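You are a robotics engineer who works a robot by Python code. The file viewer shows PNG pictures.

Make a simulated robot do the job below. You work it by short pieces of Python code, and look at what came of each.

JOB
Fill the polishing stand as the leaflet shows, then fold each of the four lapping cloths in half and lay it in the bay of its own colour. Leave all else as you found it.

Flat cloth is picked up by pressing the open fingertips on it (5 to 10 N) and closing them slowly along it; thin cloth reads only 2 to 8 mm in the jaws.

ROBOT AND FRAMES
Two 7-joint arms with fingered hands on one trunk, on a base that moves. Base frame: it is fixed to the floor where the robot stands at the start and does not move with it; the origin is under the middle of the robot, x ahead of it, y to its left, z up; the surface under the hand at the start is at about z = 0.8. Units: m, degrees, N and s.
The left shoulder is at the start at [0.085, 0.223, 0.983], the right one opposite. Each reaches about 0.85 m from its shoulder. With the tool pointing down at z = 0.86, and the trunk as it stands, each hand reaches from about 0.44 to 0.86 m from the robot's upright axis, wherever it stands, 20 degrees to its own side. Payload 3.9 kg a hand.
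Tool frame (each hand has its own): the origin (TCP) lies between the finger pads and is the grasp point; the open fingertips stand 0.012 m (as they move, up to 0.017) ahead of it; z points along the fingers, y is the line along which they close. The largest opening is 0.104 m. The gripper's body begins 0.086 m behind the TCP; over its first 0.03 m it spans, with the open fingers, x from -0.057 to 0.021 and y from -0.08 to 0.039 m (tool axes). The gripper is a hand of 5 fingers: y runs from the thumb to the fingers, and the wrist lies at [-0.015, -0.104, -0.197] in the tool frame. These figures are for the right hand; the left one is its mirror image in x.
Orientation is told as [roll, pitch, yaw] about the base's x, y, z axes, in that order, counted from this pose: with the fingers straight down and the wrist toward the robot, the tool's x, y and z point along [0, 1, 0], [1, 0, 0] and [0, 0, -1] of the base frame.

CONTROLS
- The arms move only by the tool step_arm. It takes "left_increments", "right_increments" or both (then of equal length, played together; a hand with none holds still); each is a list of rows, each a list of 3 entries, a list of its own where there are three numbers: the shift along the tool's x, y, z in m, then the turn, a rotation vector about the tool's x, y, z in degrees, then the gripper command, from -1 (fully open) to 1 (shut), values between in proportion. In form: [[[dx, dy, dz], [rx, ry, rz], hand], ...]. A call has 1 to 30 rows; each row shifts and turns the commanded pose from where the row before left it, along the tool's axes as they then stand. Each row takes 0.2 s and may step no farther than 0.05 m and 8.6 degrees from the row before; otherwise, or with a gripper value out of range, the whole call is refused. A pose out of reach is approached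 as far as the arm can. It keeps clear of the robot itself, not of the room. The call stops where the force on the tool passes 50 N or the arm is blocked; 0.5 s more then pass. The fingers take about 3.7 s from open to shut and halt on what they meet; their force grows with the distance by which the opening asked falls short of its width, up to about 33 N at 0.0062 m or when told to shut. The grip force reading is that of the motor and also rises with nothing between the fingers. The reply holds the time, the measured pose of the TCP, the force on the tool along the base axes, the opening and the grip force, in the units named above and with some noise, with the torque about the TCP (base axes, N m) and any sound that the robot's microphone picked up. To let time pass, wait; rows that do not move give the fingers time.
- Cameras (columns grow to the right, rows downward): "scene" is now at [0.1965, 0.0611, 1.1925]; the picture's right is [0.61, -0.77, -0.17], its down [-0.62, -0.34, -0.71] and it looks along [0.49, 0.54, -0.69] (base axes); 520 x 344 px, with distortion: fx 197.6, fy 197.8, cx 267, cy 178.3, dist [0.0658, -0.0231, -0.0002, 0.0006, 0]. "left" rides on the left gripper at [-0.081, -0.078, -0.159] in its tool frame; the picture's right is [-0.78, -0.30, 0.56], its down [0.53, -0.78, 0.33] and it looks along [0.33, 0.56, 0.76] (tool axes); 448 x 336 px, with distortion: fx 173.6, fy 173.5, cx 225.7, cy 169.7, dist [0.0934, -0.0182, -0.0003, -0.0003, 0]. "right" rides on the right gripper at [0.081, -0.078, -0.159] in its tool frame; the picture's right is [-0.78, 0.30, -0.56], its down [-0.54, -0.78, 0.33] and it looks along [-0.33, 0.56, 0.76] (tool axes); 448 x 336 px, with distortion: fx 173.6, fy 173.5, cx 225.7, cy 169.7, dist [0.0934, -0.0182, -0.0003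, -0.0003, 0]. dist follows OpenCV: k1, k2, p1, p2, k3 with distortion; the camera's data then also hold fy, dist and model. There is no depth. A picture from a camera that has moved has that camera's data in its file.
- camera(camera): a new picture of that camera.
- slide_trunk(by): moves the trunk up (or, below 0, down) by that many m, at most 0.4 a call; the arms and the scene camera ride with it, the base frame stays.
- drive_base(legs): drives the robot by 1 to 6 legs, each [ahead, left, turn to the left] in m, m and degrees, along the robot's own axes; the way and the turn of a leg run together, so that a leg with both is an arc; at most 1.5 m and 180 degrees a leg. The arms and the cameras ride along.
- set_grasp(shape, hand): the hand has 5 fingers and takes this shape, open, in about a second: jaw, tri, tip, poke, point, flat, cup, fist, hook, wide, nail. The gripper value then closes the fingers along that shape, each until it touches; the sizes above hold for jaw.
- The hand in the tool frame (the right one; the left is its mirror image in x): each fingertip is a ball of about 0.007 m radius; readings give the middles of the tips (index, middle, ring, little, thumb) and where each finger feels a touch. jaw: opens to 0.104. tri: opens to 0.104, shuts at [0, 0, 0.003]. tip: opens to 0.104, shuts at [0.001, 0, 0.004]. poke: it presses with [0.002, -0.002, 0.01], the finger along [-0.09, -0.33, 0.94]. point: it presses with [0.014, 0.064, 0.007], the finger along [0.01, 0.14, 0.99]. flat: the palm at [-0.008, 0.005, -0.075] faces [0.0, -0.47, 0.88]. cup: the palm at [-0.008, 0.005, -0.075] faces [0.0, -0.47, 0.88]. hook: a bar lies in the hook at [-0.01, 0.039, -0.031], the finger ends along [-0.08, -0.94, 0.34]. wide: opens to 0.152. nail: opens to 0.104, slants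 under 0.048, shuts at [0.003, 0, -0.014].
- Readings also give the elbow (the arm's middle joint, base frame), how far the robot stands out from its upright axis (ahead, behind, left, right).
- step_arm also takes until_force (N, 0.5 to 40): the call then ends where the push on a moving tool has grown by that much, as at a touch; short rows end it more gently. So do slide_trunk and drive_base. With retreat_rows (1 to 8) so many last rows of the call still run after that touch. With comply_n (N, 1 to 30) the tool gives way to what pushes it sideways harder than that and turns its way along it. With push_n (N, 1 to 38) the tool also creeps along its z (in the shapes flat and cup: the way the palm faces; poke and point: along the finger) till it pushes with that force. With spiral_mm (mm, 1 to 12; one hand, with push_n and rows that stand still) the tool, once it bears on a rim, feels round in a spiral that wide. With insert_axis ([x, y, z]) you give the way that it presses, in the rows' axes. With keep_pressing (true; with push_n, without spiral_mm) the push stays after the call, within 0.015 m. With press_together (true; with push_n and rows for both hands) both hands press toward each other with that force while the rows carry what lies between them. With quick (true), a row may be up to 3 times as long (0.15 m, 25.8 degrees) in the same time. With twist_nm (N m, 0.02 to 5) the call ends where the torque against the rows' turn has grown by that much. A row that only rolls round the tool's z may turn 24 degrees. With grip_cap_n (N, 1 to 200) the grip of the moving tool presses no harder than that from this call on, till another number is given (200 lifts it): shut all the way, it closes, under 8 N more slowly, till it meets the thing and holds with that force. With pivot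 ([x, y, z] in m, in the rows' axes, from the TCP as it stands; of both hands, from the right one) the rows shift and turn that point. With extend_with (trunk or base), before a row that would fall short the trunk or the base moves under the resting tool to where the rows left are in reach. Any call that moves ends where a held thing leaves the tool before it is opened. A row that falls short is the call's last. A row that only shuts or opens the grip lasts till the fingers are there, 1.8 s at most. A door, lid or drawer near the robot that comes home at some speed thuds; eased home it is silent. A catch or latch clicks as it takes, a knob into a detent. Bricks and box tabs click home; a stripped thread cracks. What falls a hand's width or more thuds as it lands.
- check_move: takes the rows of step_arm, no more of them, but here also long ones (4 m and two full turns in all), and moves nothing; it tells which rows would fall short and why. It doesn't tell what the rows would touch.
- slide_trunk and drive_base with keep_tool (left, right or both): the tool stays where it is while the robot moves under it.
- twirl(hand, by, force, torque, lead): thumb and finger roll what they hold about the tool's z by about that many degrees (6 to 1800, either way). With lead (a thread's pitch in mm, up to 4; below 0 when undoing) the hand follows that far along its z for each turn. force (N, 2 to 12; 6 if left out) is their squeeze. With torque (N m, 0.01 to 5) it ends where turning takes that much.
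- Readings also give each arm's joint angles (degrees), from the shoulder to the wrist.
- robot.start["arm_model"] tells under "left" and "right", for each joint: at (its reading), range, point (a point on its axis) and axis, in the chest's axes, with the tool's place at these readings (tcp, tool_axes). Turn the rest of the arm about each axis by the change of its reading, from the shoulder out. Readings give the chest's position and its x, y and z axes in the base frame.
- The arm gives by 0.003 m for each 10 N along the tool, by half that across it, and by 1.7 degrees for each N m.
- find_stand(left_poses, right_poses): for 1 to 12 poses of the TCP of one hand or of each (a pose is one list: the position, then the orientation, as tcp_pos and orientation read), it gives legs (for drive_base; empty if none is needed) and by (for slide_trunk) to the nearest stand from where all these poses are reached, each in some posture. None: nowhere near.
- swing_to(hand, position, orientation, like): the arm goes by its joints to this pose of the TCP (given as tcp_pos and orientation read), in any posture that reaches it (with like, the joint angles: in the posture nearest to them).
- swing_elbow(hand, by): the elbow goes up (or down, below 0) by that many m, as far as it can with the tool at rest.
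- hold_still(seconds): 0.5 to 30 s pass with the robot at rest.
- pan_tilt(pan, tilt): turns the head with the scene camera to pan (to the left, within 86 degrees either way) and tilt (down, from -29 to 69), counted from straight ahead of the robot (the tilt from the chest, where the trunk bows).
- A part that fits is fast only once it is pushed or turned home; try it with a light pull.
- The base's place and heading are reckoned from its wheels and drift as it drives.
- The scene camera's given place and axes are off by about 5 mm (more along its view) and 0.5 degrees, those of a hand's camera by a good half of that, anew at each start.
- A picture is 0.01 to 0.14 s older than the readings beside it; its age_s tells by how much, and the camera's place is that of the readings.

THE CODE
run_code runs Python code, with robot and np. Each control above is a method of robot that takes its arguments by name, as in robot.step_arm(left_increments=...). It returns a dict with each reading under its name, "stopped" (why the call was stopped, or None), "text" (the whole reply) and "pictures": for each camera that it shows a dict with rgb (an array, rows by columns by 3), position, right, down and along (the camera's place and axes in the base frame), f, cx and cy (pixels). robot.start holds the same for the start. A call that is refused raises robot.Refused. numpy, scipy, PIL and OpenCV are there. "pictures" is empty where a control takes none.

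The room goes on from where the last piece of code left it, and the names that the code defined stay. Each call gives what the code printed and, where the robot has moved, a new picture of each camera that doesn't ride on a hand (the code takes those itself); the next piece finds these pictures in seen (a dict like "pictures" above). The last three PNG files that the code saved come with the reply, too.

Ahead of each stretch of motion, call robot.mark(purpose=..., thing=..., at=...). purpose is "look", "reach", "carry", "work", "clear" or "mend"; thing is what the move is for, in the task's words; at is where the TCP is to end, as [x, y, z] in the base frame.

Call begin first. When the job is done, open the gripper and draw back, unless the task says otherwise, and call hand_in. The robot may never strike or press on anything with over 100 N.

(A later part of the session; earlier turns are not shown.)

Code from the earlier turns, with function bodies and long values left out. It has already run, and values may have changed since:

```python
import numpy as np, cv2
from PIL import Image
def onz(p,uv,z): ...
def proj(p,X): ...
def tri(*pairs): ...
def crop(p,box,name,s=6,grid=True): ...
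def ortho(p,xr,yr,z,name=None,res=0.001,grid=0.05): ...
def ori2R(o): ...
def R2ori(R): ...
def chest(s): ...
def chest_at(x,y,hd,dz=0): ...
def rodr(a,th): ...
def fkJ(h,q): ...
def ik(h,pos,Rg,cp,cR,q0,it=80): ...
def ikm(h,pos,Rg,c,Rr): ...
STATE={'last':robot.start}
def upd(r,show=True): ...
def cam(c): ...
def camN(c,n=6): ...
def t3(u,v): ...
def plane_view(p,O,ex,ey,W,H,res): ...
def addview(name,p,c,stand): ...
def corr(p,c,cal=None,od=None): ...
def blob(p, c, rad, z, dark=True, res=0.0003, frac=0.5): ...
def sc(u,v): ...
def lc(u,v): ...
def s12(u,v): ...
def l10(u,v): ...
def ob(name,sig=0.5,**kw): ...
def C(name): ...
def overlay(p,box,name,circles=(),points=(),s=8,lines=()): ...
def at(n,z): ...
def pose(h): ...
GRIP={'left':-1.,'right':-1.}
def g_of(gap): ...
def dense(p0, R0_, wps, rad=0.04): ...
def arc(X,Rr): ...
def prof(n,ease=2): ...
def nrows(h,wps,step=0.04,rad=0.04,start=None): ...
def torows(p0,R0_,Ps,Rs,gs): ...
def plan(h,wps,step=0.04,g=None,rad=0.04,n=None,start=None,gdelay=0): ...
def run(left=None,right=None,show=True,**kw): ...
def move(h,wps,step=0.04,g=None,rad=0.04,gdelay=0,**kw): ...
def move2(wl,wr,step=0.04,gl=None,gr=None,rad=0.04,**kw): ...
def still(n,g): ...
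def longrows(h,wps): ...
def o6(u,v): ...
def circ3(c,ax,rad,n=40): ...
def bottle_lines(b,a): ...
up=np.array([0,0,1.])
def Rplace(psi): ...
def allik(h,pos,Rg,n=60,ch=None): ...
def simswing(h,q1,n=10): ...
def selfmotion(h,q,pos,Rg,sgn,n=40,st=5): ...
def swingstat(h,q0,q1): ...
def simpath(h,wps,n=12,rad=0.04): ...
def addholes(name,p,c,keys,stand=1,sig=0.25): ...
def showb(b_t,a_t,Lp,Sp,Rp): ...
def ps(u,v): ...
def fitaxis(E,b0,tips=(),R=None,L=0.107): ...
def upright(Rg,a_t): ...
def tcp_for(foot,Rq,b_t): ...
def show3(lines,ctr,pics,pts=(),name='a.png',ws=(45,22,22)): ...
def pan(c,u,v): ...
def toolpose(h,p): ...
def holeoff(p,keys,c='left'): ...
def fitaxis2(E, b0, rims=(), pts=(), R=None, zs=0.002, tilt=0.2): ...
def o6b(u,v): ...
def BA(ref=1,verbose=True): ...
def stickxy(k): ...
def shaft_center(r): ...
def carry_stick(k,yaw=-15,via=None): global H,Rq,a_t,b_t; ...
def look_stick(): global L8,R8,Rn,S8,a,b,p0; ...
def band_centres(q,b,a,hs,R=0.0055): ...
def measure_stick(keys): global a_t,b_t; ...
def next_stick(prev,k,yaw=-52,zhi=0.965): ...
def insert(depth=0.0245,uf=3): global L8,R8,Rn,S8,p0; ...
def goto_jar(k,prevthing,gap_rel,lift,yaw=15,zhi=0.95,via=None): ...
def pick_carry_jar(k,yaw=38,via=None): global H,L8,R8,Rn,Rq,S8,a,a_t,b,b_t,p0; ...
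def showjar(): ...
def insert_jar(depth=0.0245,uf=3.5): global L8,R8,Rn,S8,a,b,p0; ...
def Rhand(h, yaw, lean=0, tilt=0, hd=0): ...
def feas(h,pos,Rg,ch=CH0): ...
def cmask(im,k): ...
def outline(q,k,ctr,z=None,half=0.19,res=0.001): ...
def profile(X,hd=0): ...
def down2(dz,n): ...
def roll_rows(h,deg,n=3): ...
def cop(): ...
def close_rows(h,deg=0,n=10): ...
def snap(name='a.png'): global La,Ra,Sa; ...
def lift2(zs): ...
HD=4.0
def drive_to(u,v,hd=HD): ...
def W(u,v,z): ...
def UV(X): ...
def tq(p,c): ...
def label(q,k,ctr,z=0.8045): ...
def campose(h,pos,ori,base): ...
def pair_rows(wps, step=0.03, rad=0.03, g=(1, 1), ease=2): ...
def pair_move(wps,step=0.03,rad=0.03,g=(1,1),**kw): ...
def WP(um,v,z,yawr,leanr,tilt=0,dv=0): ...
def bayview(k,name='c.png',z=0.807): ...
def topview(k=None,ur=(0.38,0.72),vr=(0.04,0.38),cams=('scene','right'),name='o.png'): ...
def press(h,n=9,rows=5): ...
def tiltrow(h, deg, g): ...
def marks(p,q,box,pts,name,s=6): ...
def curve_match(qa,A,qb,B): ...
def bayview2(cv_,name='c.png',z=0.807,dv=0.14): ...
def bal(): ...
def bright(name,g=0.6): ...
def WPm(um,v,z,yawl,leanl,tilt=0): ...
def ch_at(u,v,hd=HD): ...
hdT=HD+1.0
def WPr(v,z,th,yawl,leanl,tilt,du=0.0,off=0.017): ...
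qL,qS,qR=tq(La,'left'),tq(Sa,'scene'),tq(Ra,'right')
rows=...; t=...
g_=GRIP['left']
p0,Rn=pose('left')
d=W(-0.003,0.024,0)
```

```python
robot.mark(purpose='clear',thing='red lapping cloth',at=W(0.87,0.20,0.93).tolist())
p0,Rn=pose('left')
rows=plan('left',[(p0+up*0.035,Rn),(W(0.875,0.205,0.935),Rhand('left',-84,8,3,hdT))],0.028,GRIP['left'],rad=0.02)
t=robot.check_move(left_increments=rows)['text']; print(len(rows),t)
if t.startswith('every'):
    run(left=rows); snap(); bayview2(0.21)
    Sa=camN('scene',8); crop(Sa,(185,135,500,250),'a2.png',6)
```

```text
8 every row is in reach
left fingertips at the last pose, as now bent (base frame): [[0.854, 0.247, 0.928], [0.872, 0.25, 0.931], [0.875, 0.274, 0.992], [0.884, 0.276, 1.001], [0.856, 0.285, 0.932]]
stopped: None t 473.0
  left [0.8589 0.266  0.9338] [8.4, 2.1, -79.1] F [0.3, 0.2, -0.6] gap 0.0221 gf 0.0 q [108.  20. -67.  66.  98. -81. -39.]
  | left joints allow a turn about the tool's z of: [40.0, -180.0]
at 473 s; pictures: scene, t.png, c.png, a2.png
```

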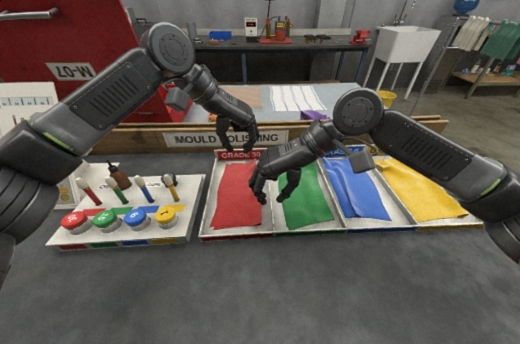

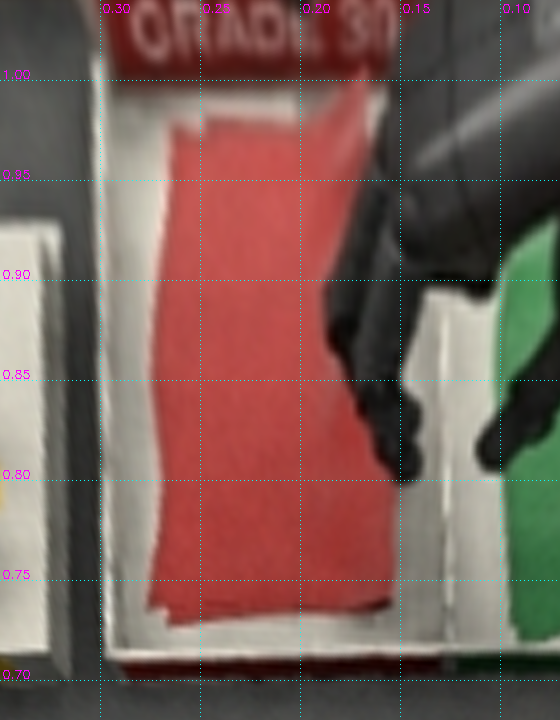

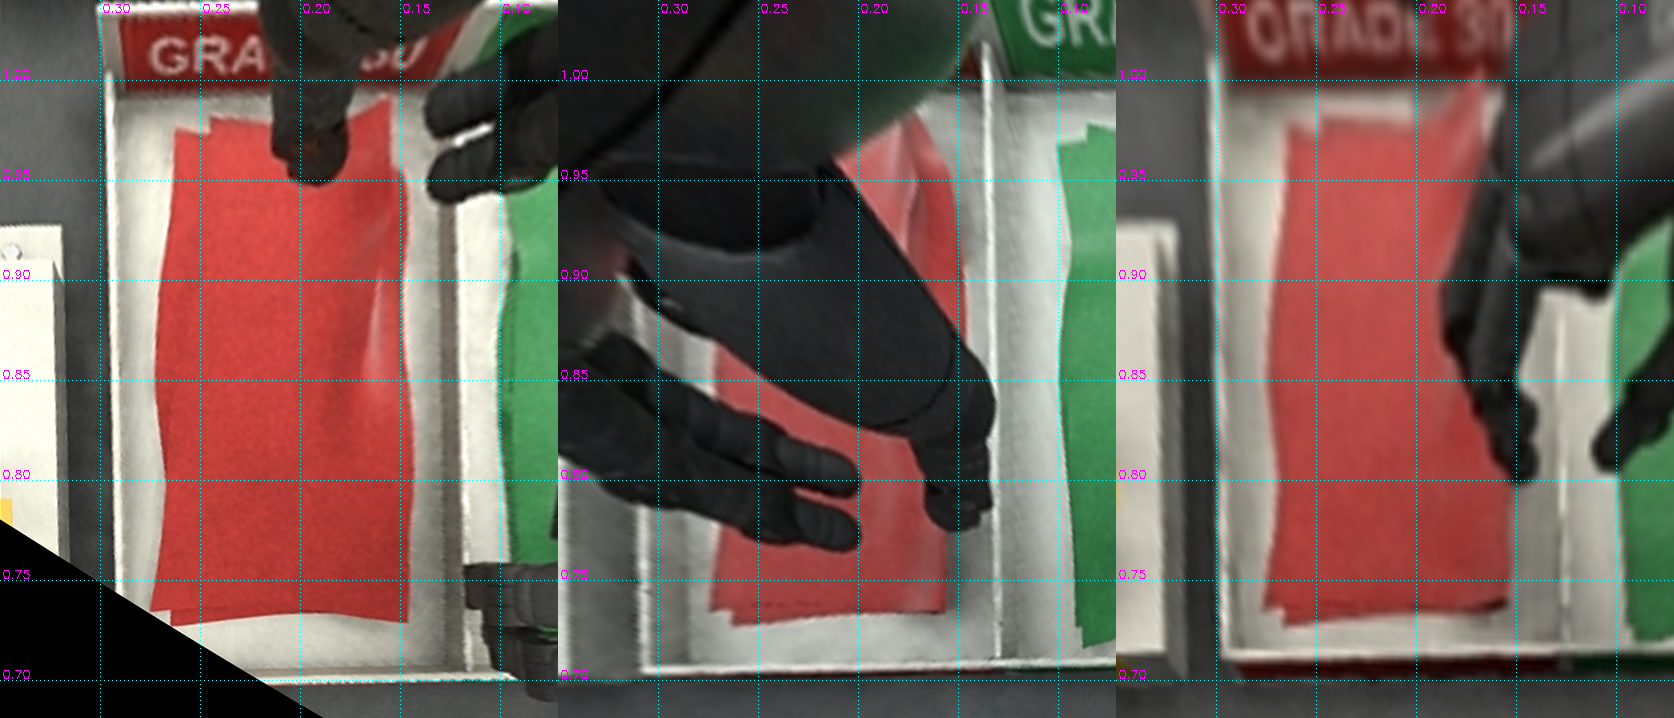

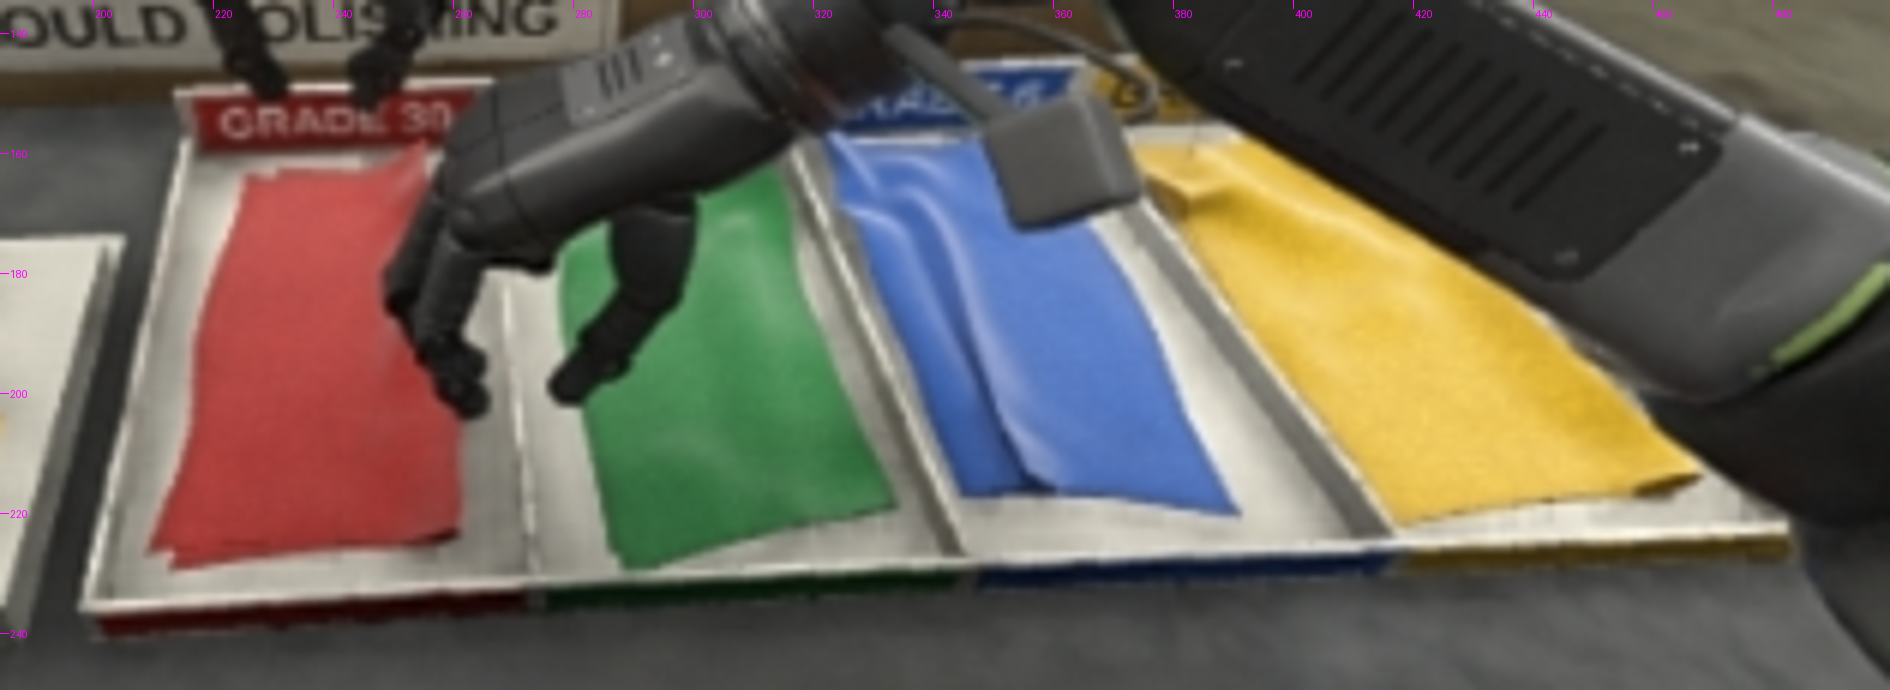

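```python
La,Ra,Sa=camN('left',8),camN('right',8),camN('scene',10); qL,qS,qR=tq(La,'left'),tq(Sa,'scene'),tq(Ra,'right')
Image.fromarray(np.hstack([La['rgb'],Ra['rgb']])).resize((1792,672),Image.LANCZOS).save('a.png')
crop(La,(150,20,270,150),'a1.png',9)
crop(Sa,(315,140,425,200),'a2.png',15)
```

```text
at 473 s; pictures: a.png, a1.png, a2.png
```

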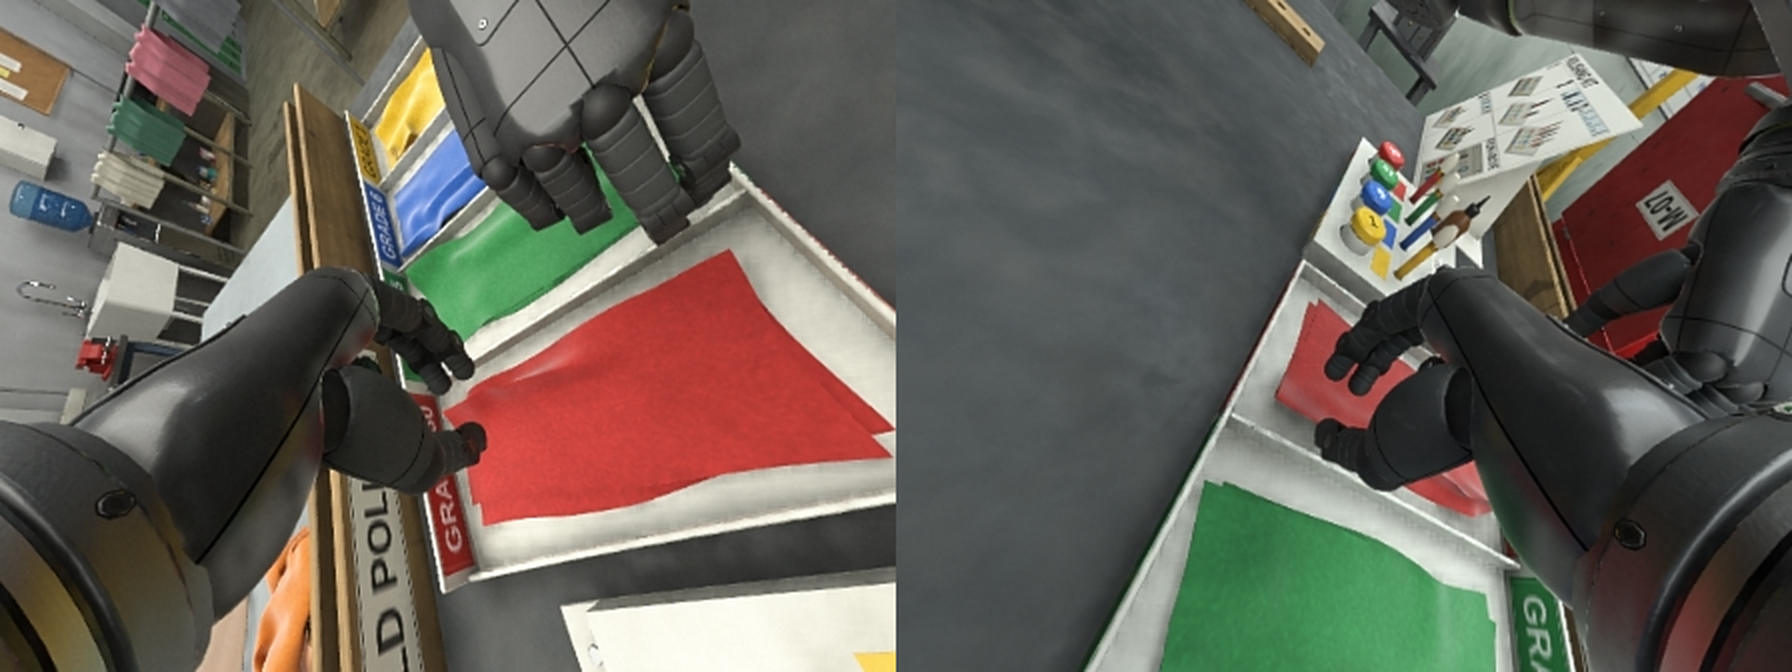

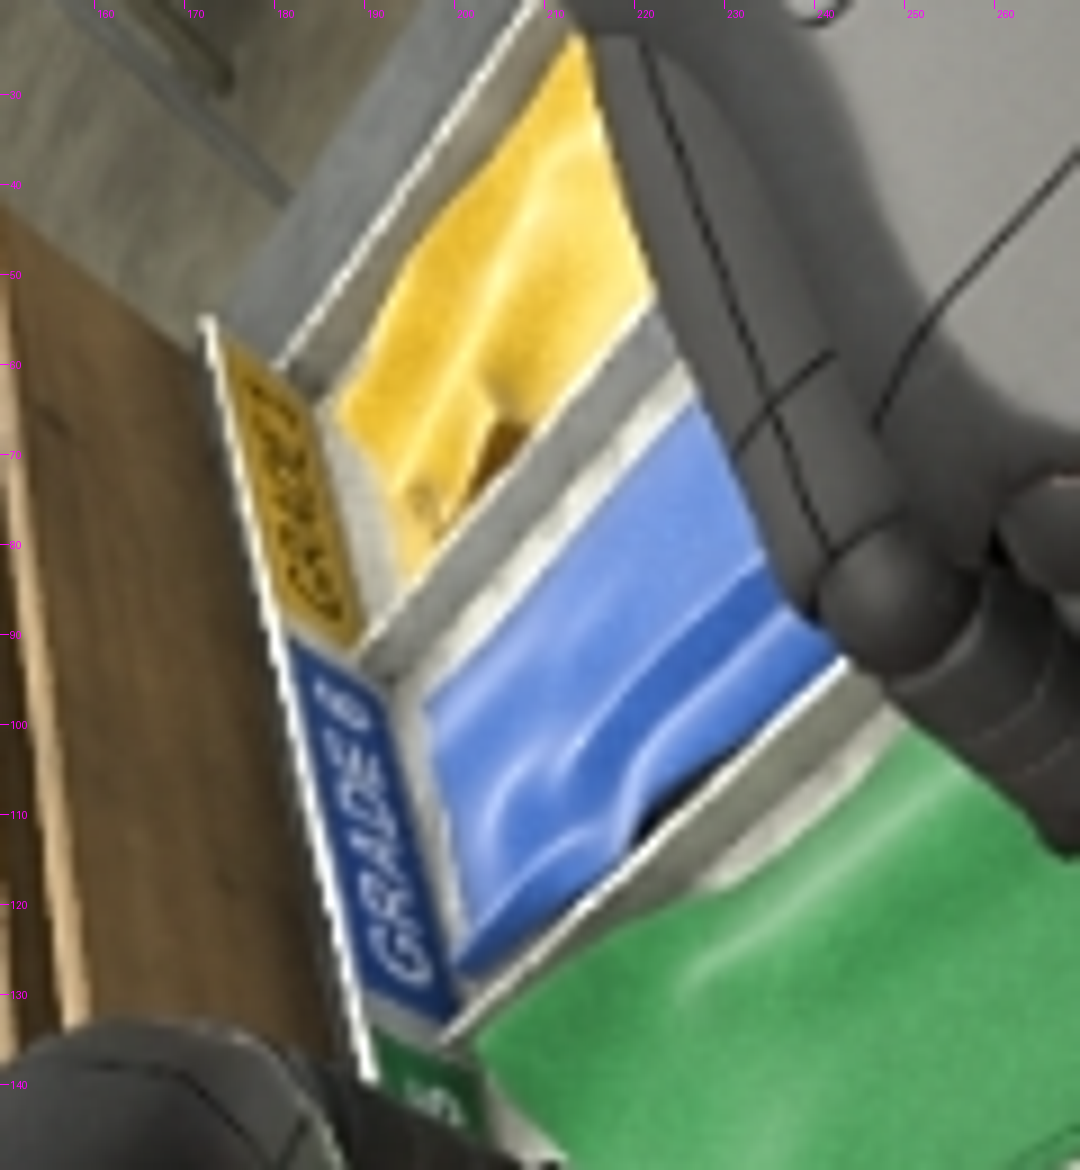

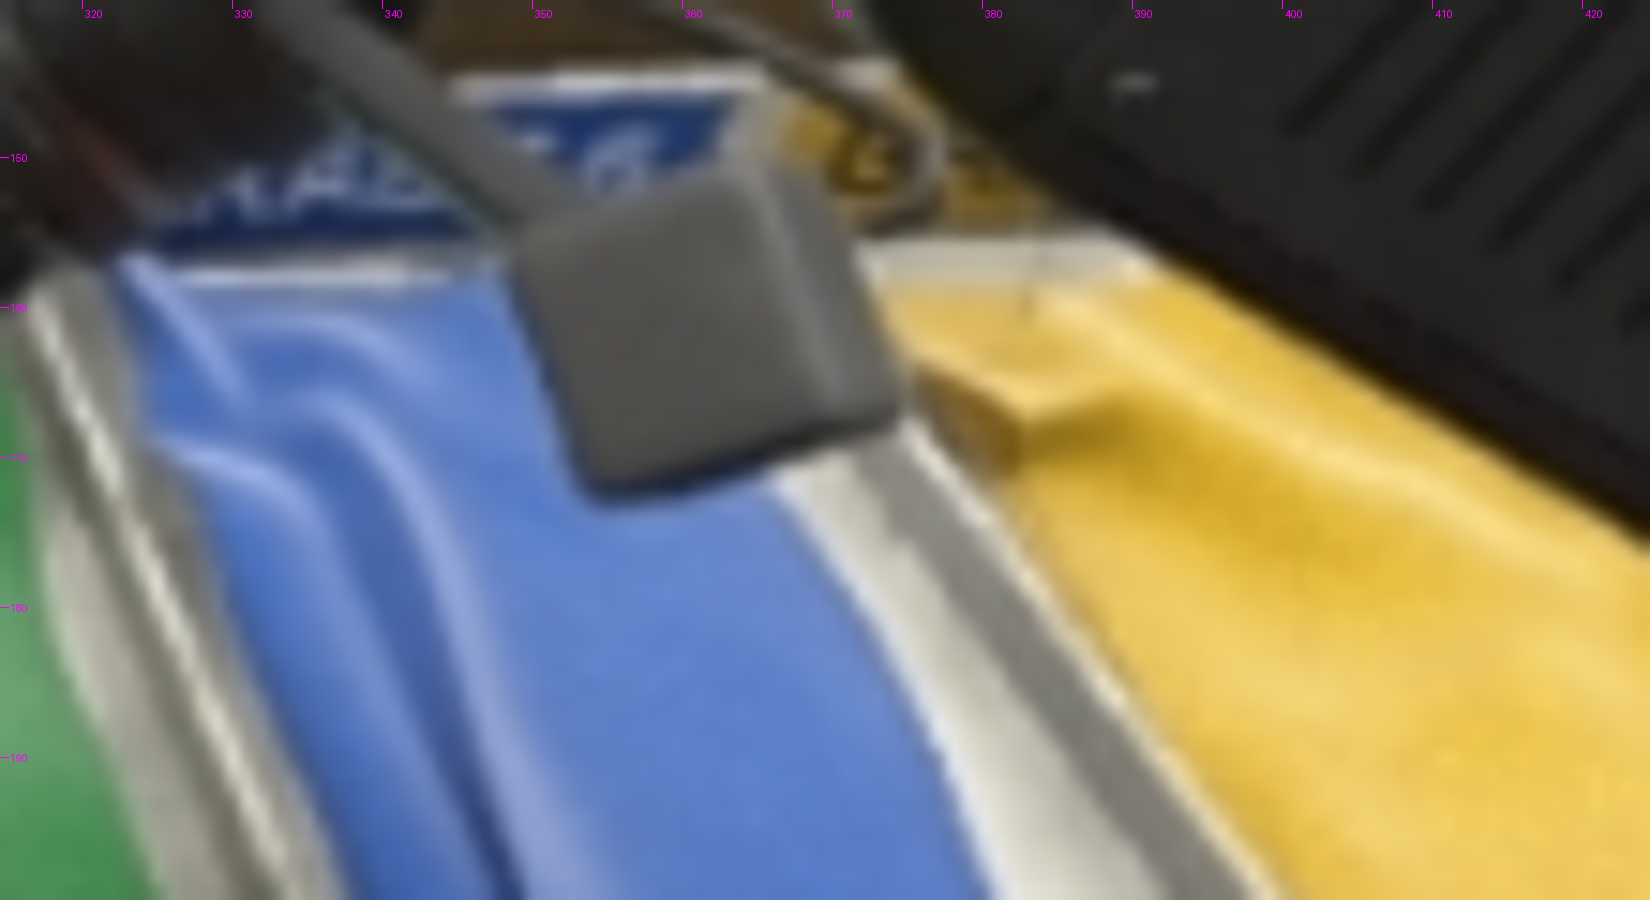

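```python
robot.mark(purpose='clear',thing='lapping cloths',at=W(0.68,0.29,0.99).tolist())
r=pair_move([(W(0.82,0.235,0.975),Rhand('left',-76,6,0,HD),W(0.70,0.07,0.945),Rhand('right',82,0,3,HD)),
             (W(0.68,0.29,0.99),Rhand('left',-55,5,0,HD),W(0.65,-0.03,0.99),Rhand('right',55,5,0,HD))],step=0.04,rad=0.04,g=(-1,-1))
if r:
    La,Ra,Sa=camN('left',6),camN('right',6),camN('scene',8); qL,qS,qR=tq(La,'left'),tq(Sa,'scene'),tq(Ra,'right')
    Image.fromarray(np.hstack([La['rgb'],Ra['rgb']])).resize((1792,672),Image.LANCZOS).save('a.png')
    Image.fromarray(Sa['rgb']).resize((1560,1032),Image.LANCZOS).save('s.png')
    ortho(qS,(0.66,1.04),(-0.40,0.32),0.807,'o.png',res=0.0005,grid=0.05)
```

```text
stopped: None t 476.0
  left [0.6587 0.3363 0.9903] [4.1, -2.4, -51.3] F [0.2, 0.3, -0.2] gap 0.0985 gf 0.1 q [114.  52. -59. 120. 100. -83.  17.]
  right [0.6495 0.0144 0.9902] [-4.2, -2.9, 59.1] F [0.4, 0.1, 0.0] gap 0.1039 gf 0.1 q [116.  66. -57. 124. 109. -82.   9.]
  | left joints allow a turn about the tool's z of: [170.0, -190.0]
  | right joints allow a turn about the tool's z of: [170.0, -170.0]
at 476 s; pictures: scene, a.png, s.png, o.png
```

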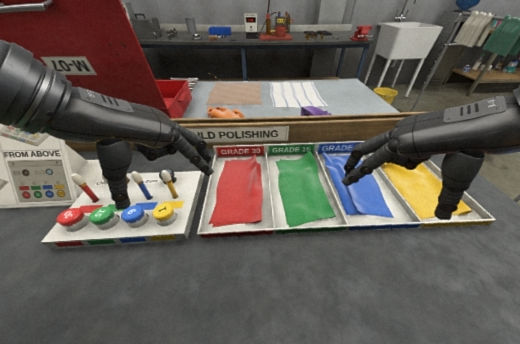

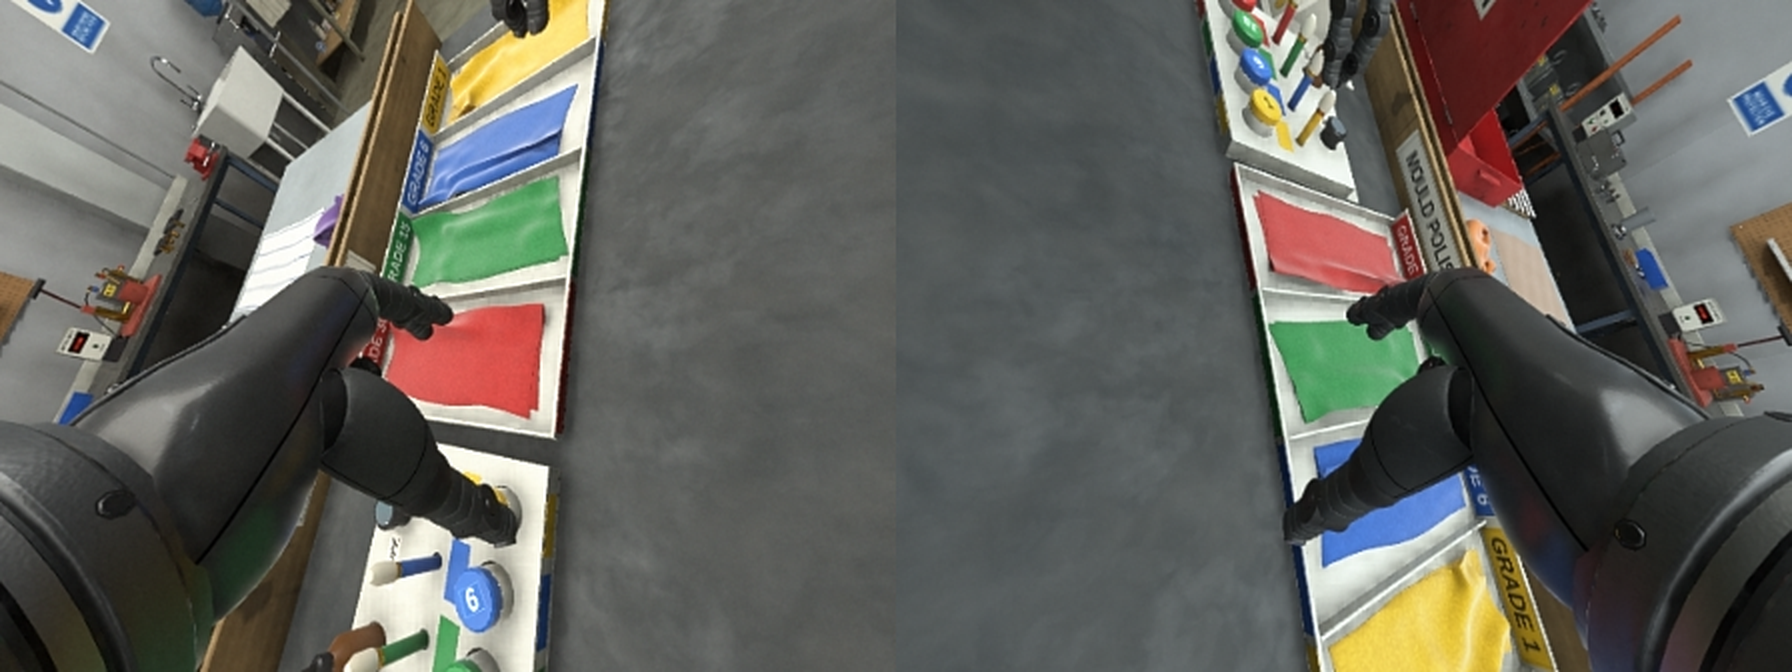

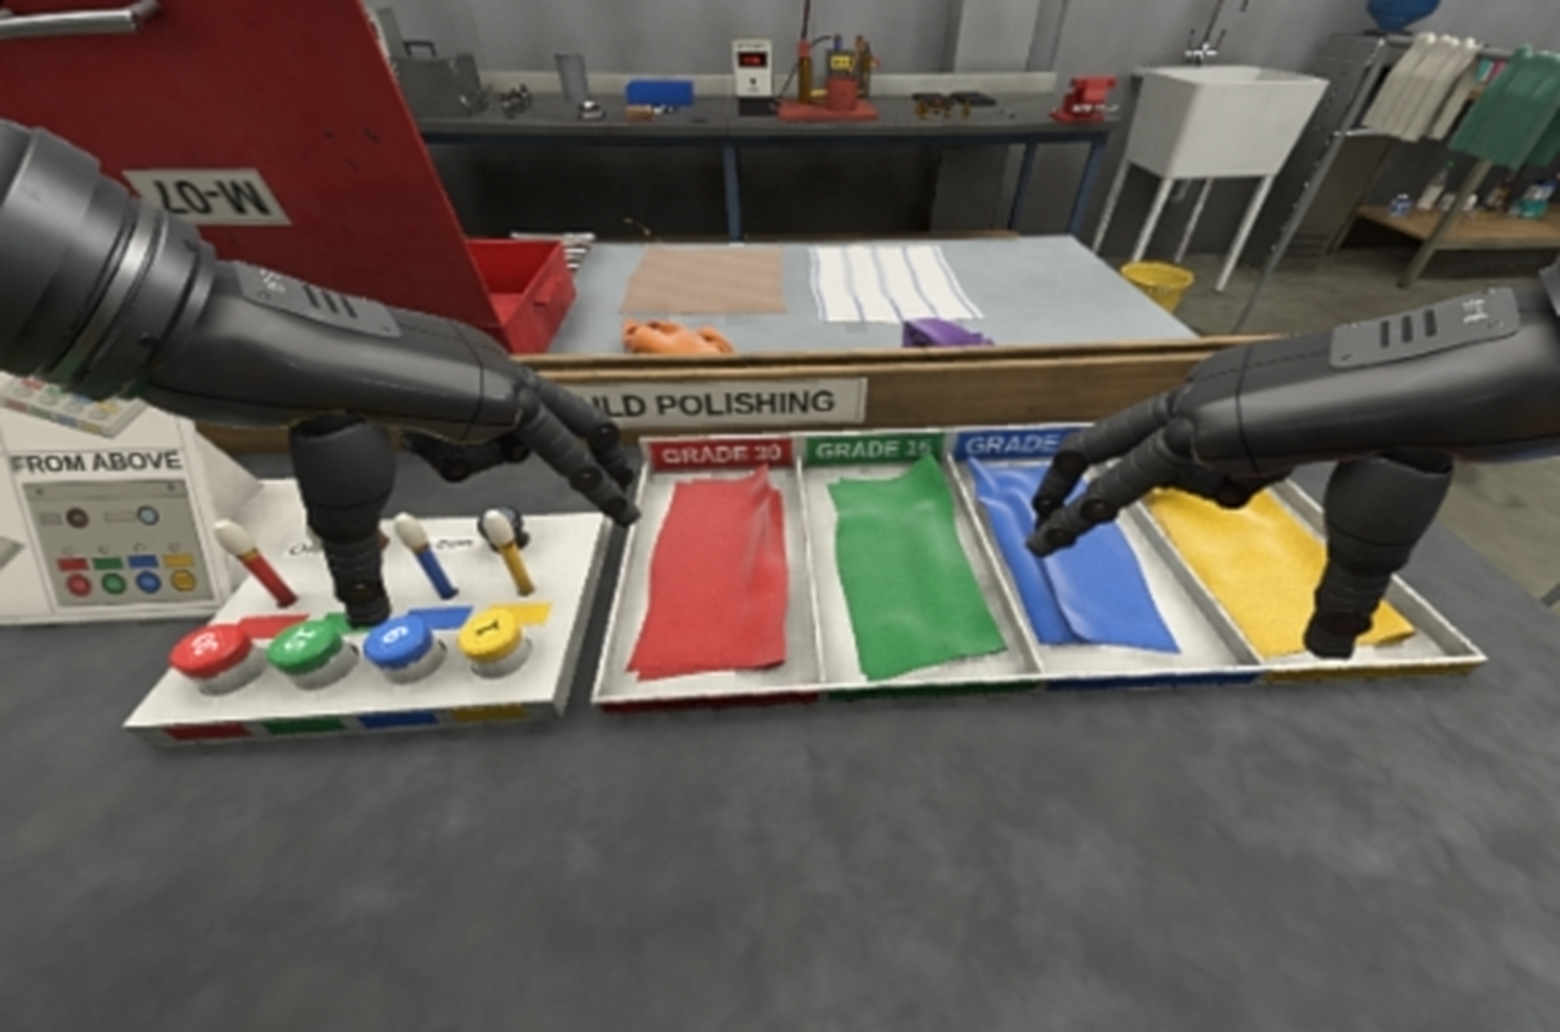

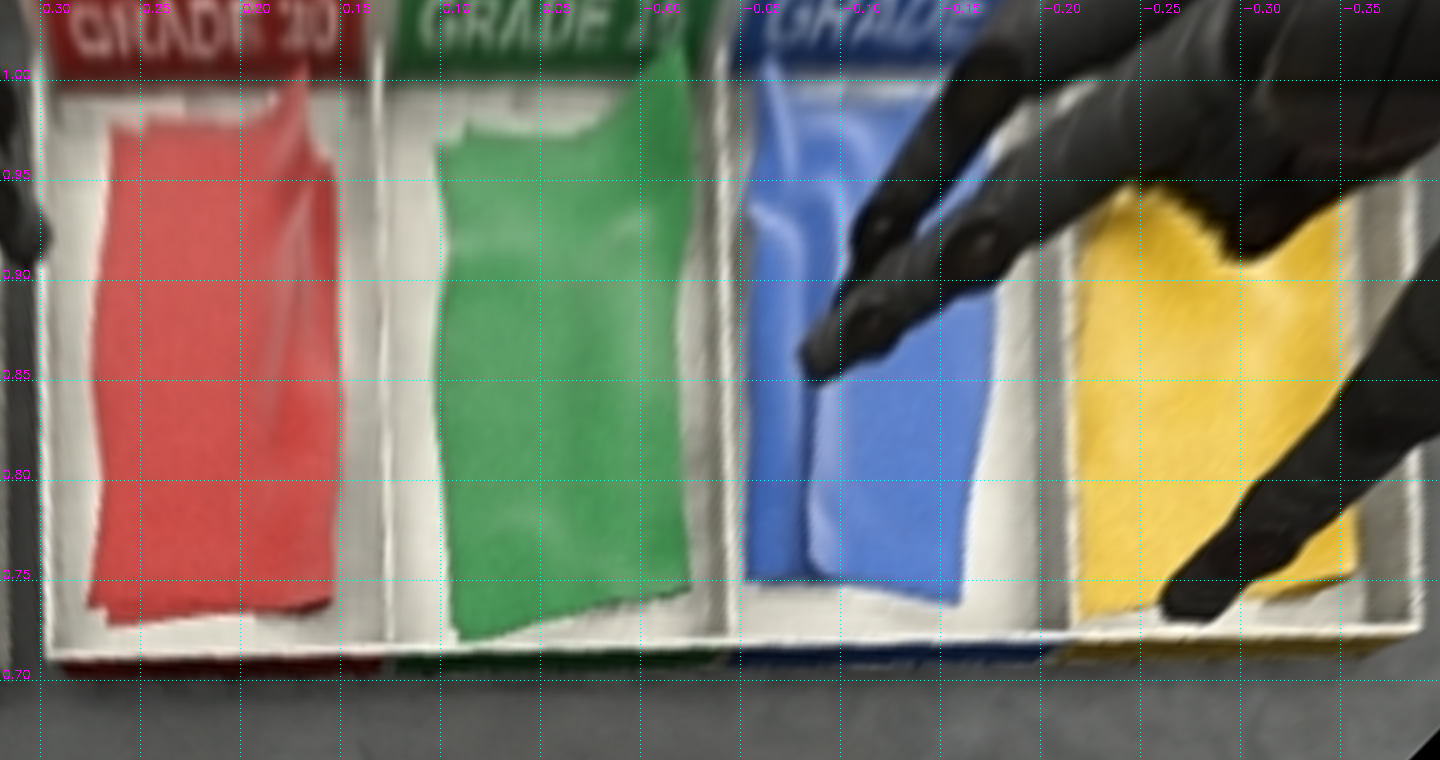

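```python
crop(La,(190,20,305,160),'a1.png',8)
crop(Ra,(200,215,320,336),'a2.png',9)
crop(Sa,(235,140,345,185),'a3.png',14)
```

```text
at 476 s; pictures: a1.png, a2.png, a3.png
```

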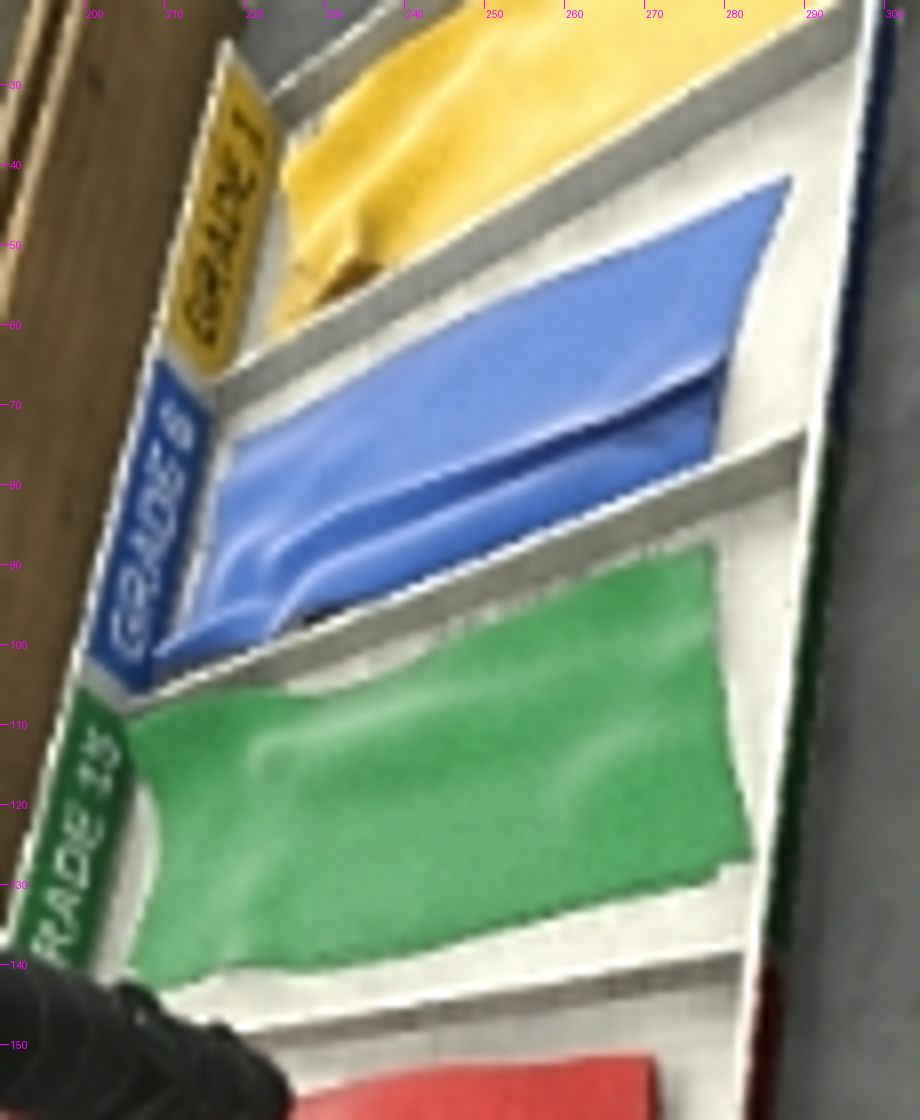

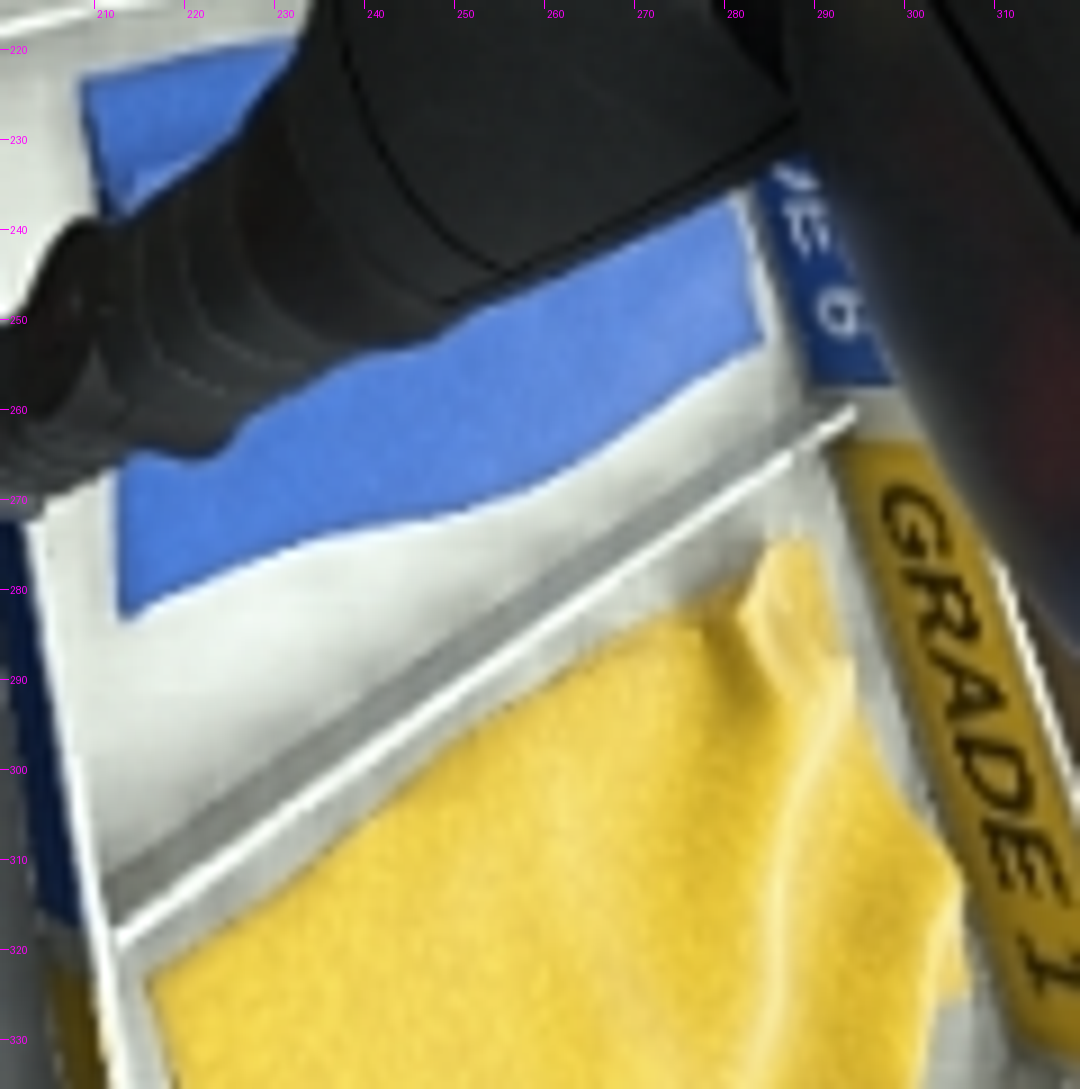

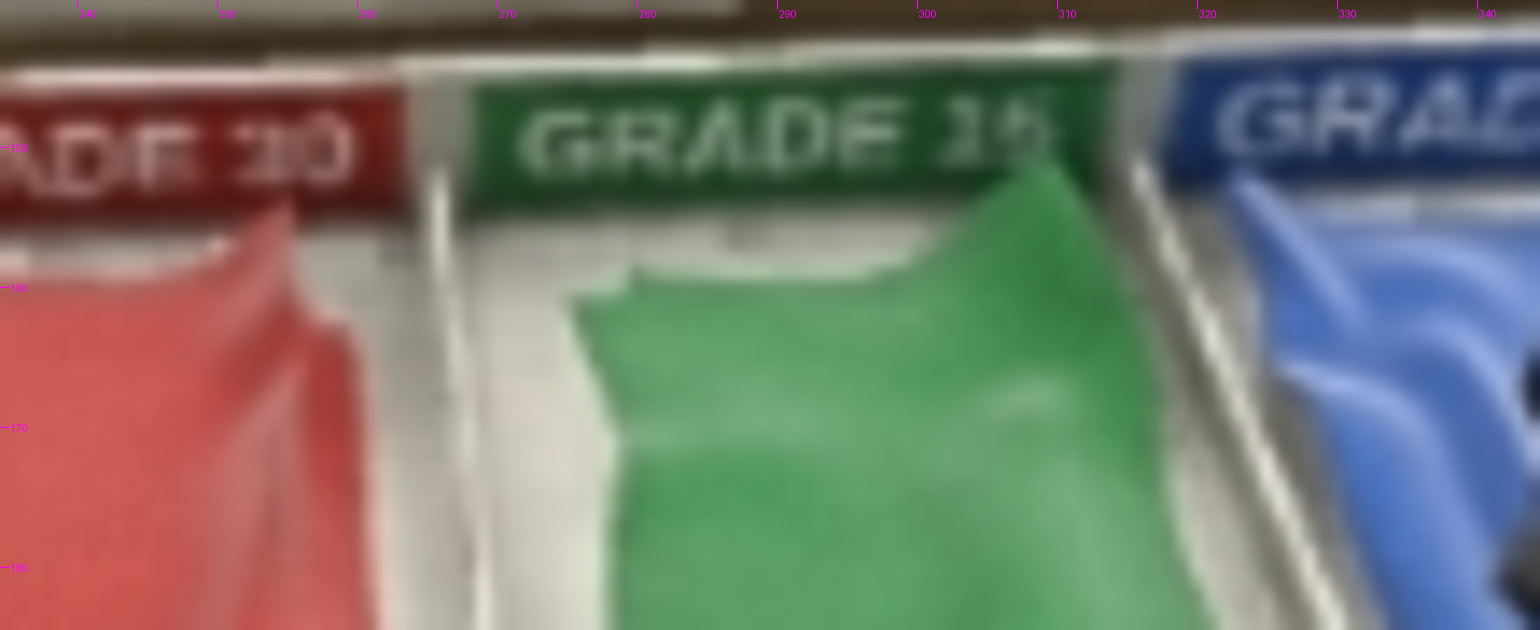

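```python
for nm,prs in (('green tip',((qL,(204.7,109)),(qS,(309,150.7)))),('blue tip',((qL,(208,101.5)),(qS,(322.7,151.8)))),('yellow flute',((qL,(233.5,52.5)),(qR,(282,283)))),('yellow fold tip',((qL,(224,41)),(qR,(306,312))))):
    X,e=tri(*prs); print(nm,X.round(3),e)
r=STATE['last']; print(r['left_finger_gap'],r['right_finger_gap'],r['clock'])
```

```text
green tip [0.96  0.001 0.85 ] [0.001, 0.001]
blue tip [ 0.989 -0.054  0.824] [0.0009, 0.0009]
yellow flute [ 0.927 -0.228  0.817] [0.0001, 0.0001]
yellow fold tip [ 0.988 -0.31   0.82 ] [0.0014, 0.0014]
0.0985 0.1039 476.0
at 476 s; pictures: none, as the robot has not moved
```

```python
pL,RL_=pose('left')
loc=dict(p=RL_.T@(np.array(La['position'])-pL),**{k:RL_.T@np.array(La[k]) for k in ('right','down','along')})
def oldL(pos,ori):
    Rn=ori2R(ori); return tq(dict(La,position=np.array(pos)+Rn@loc['p'],**{k:Rn@loc[k] for k in ('right','down','along')}),'left')
v473=(oldL([0.8589,0.266,0.9338],[8.4,2.1,-79.1]),(202.3,135.3))
v470=(oldL([0.9397,0.2675,0.8206],[16.4,1.1,-78.9]),(183,87))
v460=(oldL([0.9159,0.2398,0.8248],[9.0,20.2,-91.2]),(129.5,116))
v450=(oldL(W(0.75402,0.0012,0.9721),[2.1,-0.2,-83.8]),(184,255))
now=((qL,(204.7,109)),(qS,(309,150.7)))
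for nm,prs in (('473+scene',(v473,now[1])),('470+scene',(v470,now[1])),('460+scene',(v460,now[1])),('450+scene',(v450,now[1])),('all',(v473,v470,v460,v450)+now)):
    X,e=tri(*prs); print(nm,X.round(3),e)
```

```text
473+scene [ 0.968 -0.002  0.843] [0.0001, 0.0001]
470+scene [ 0.976 -0.004  0.836] [0.001, 0.001]
460+scene [ 0.971 -0.003  0.841] [0.0001, 0.0001]
450+scene [ 0.976 -0.006  0.837] [0.0024, 0.0024]
all [ 0.975 -0.007  0.838] [0.002, 0.0037, 0.0006, 0.0015, 0.004, 0.0034]
at 476 s; pictures: none, as the robot has not moved
```

```python
robot.mark(purpose='mend',thing='green lapping cloth',at=W(0.963,-0.002,0.821).tolist())
gP=g_of(0.012)
Rg=Rhand('right',80,10,0,HD+1)
rows=plan('right',[(W(0.90,-0.003,0.925),Rhand('right',76,9,0,HD+1)),(W(0.958,-0.001,0.872),Rg)],0.030,gP,rad=0.05)
t=robot.check_move(right_increments=rows)['text']; print(len(rows),t)
if t.startswith('every'):
    r=run(right=rows)
    Ra,Sa,La=camN('right',4),camN('scene',4),camN('left',4); qL,qS,qR=tq(La,'left'),tq(Sa,'scene'),tq(Ra,'right')
    marks(Ra,qR,(130,110,330,310),[('tip',[0.975,-0.006,0.838]),('aim',[0.963,-0.002,0.828])],'a1.png',5)
    marks(La,qL,(170,60,300,170),[('tip',[0.975,-0.006,0.838])],'a2.png',8)
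```

```text
14 every row is in reach
right fingertips at the last pose, as now bent (base frame): [[0.953, 0.125, 0.87], [0.971, 0.124, 0.872], [0.971, 0.056, 0.931], [0.98, 0.054, 0.94], [0.952, 0.006, 0.869]]
stopped: None t 479.1
  right [0.9567 0.0657 0.8728] [-9.9, -1.5, 85.1] F [0.3, 0.3, 0.2] gap 0.0112 gf 0.0 q [105.  24. -67.  43. 103. -80. -66.]
  | right joints allow a turn about the tool's z of: [180.0, -10.0]
at 479 s; pictures: scene, a1.png, a2.png
```

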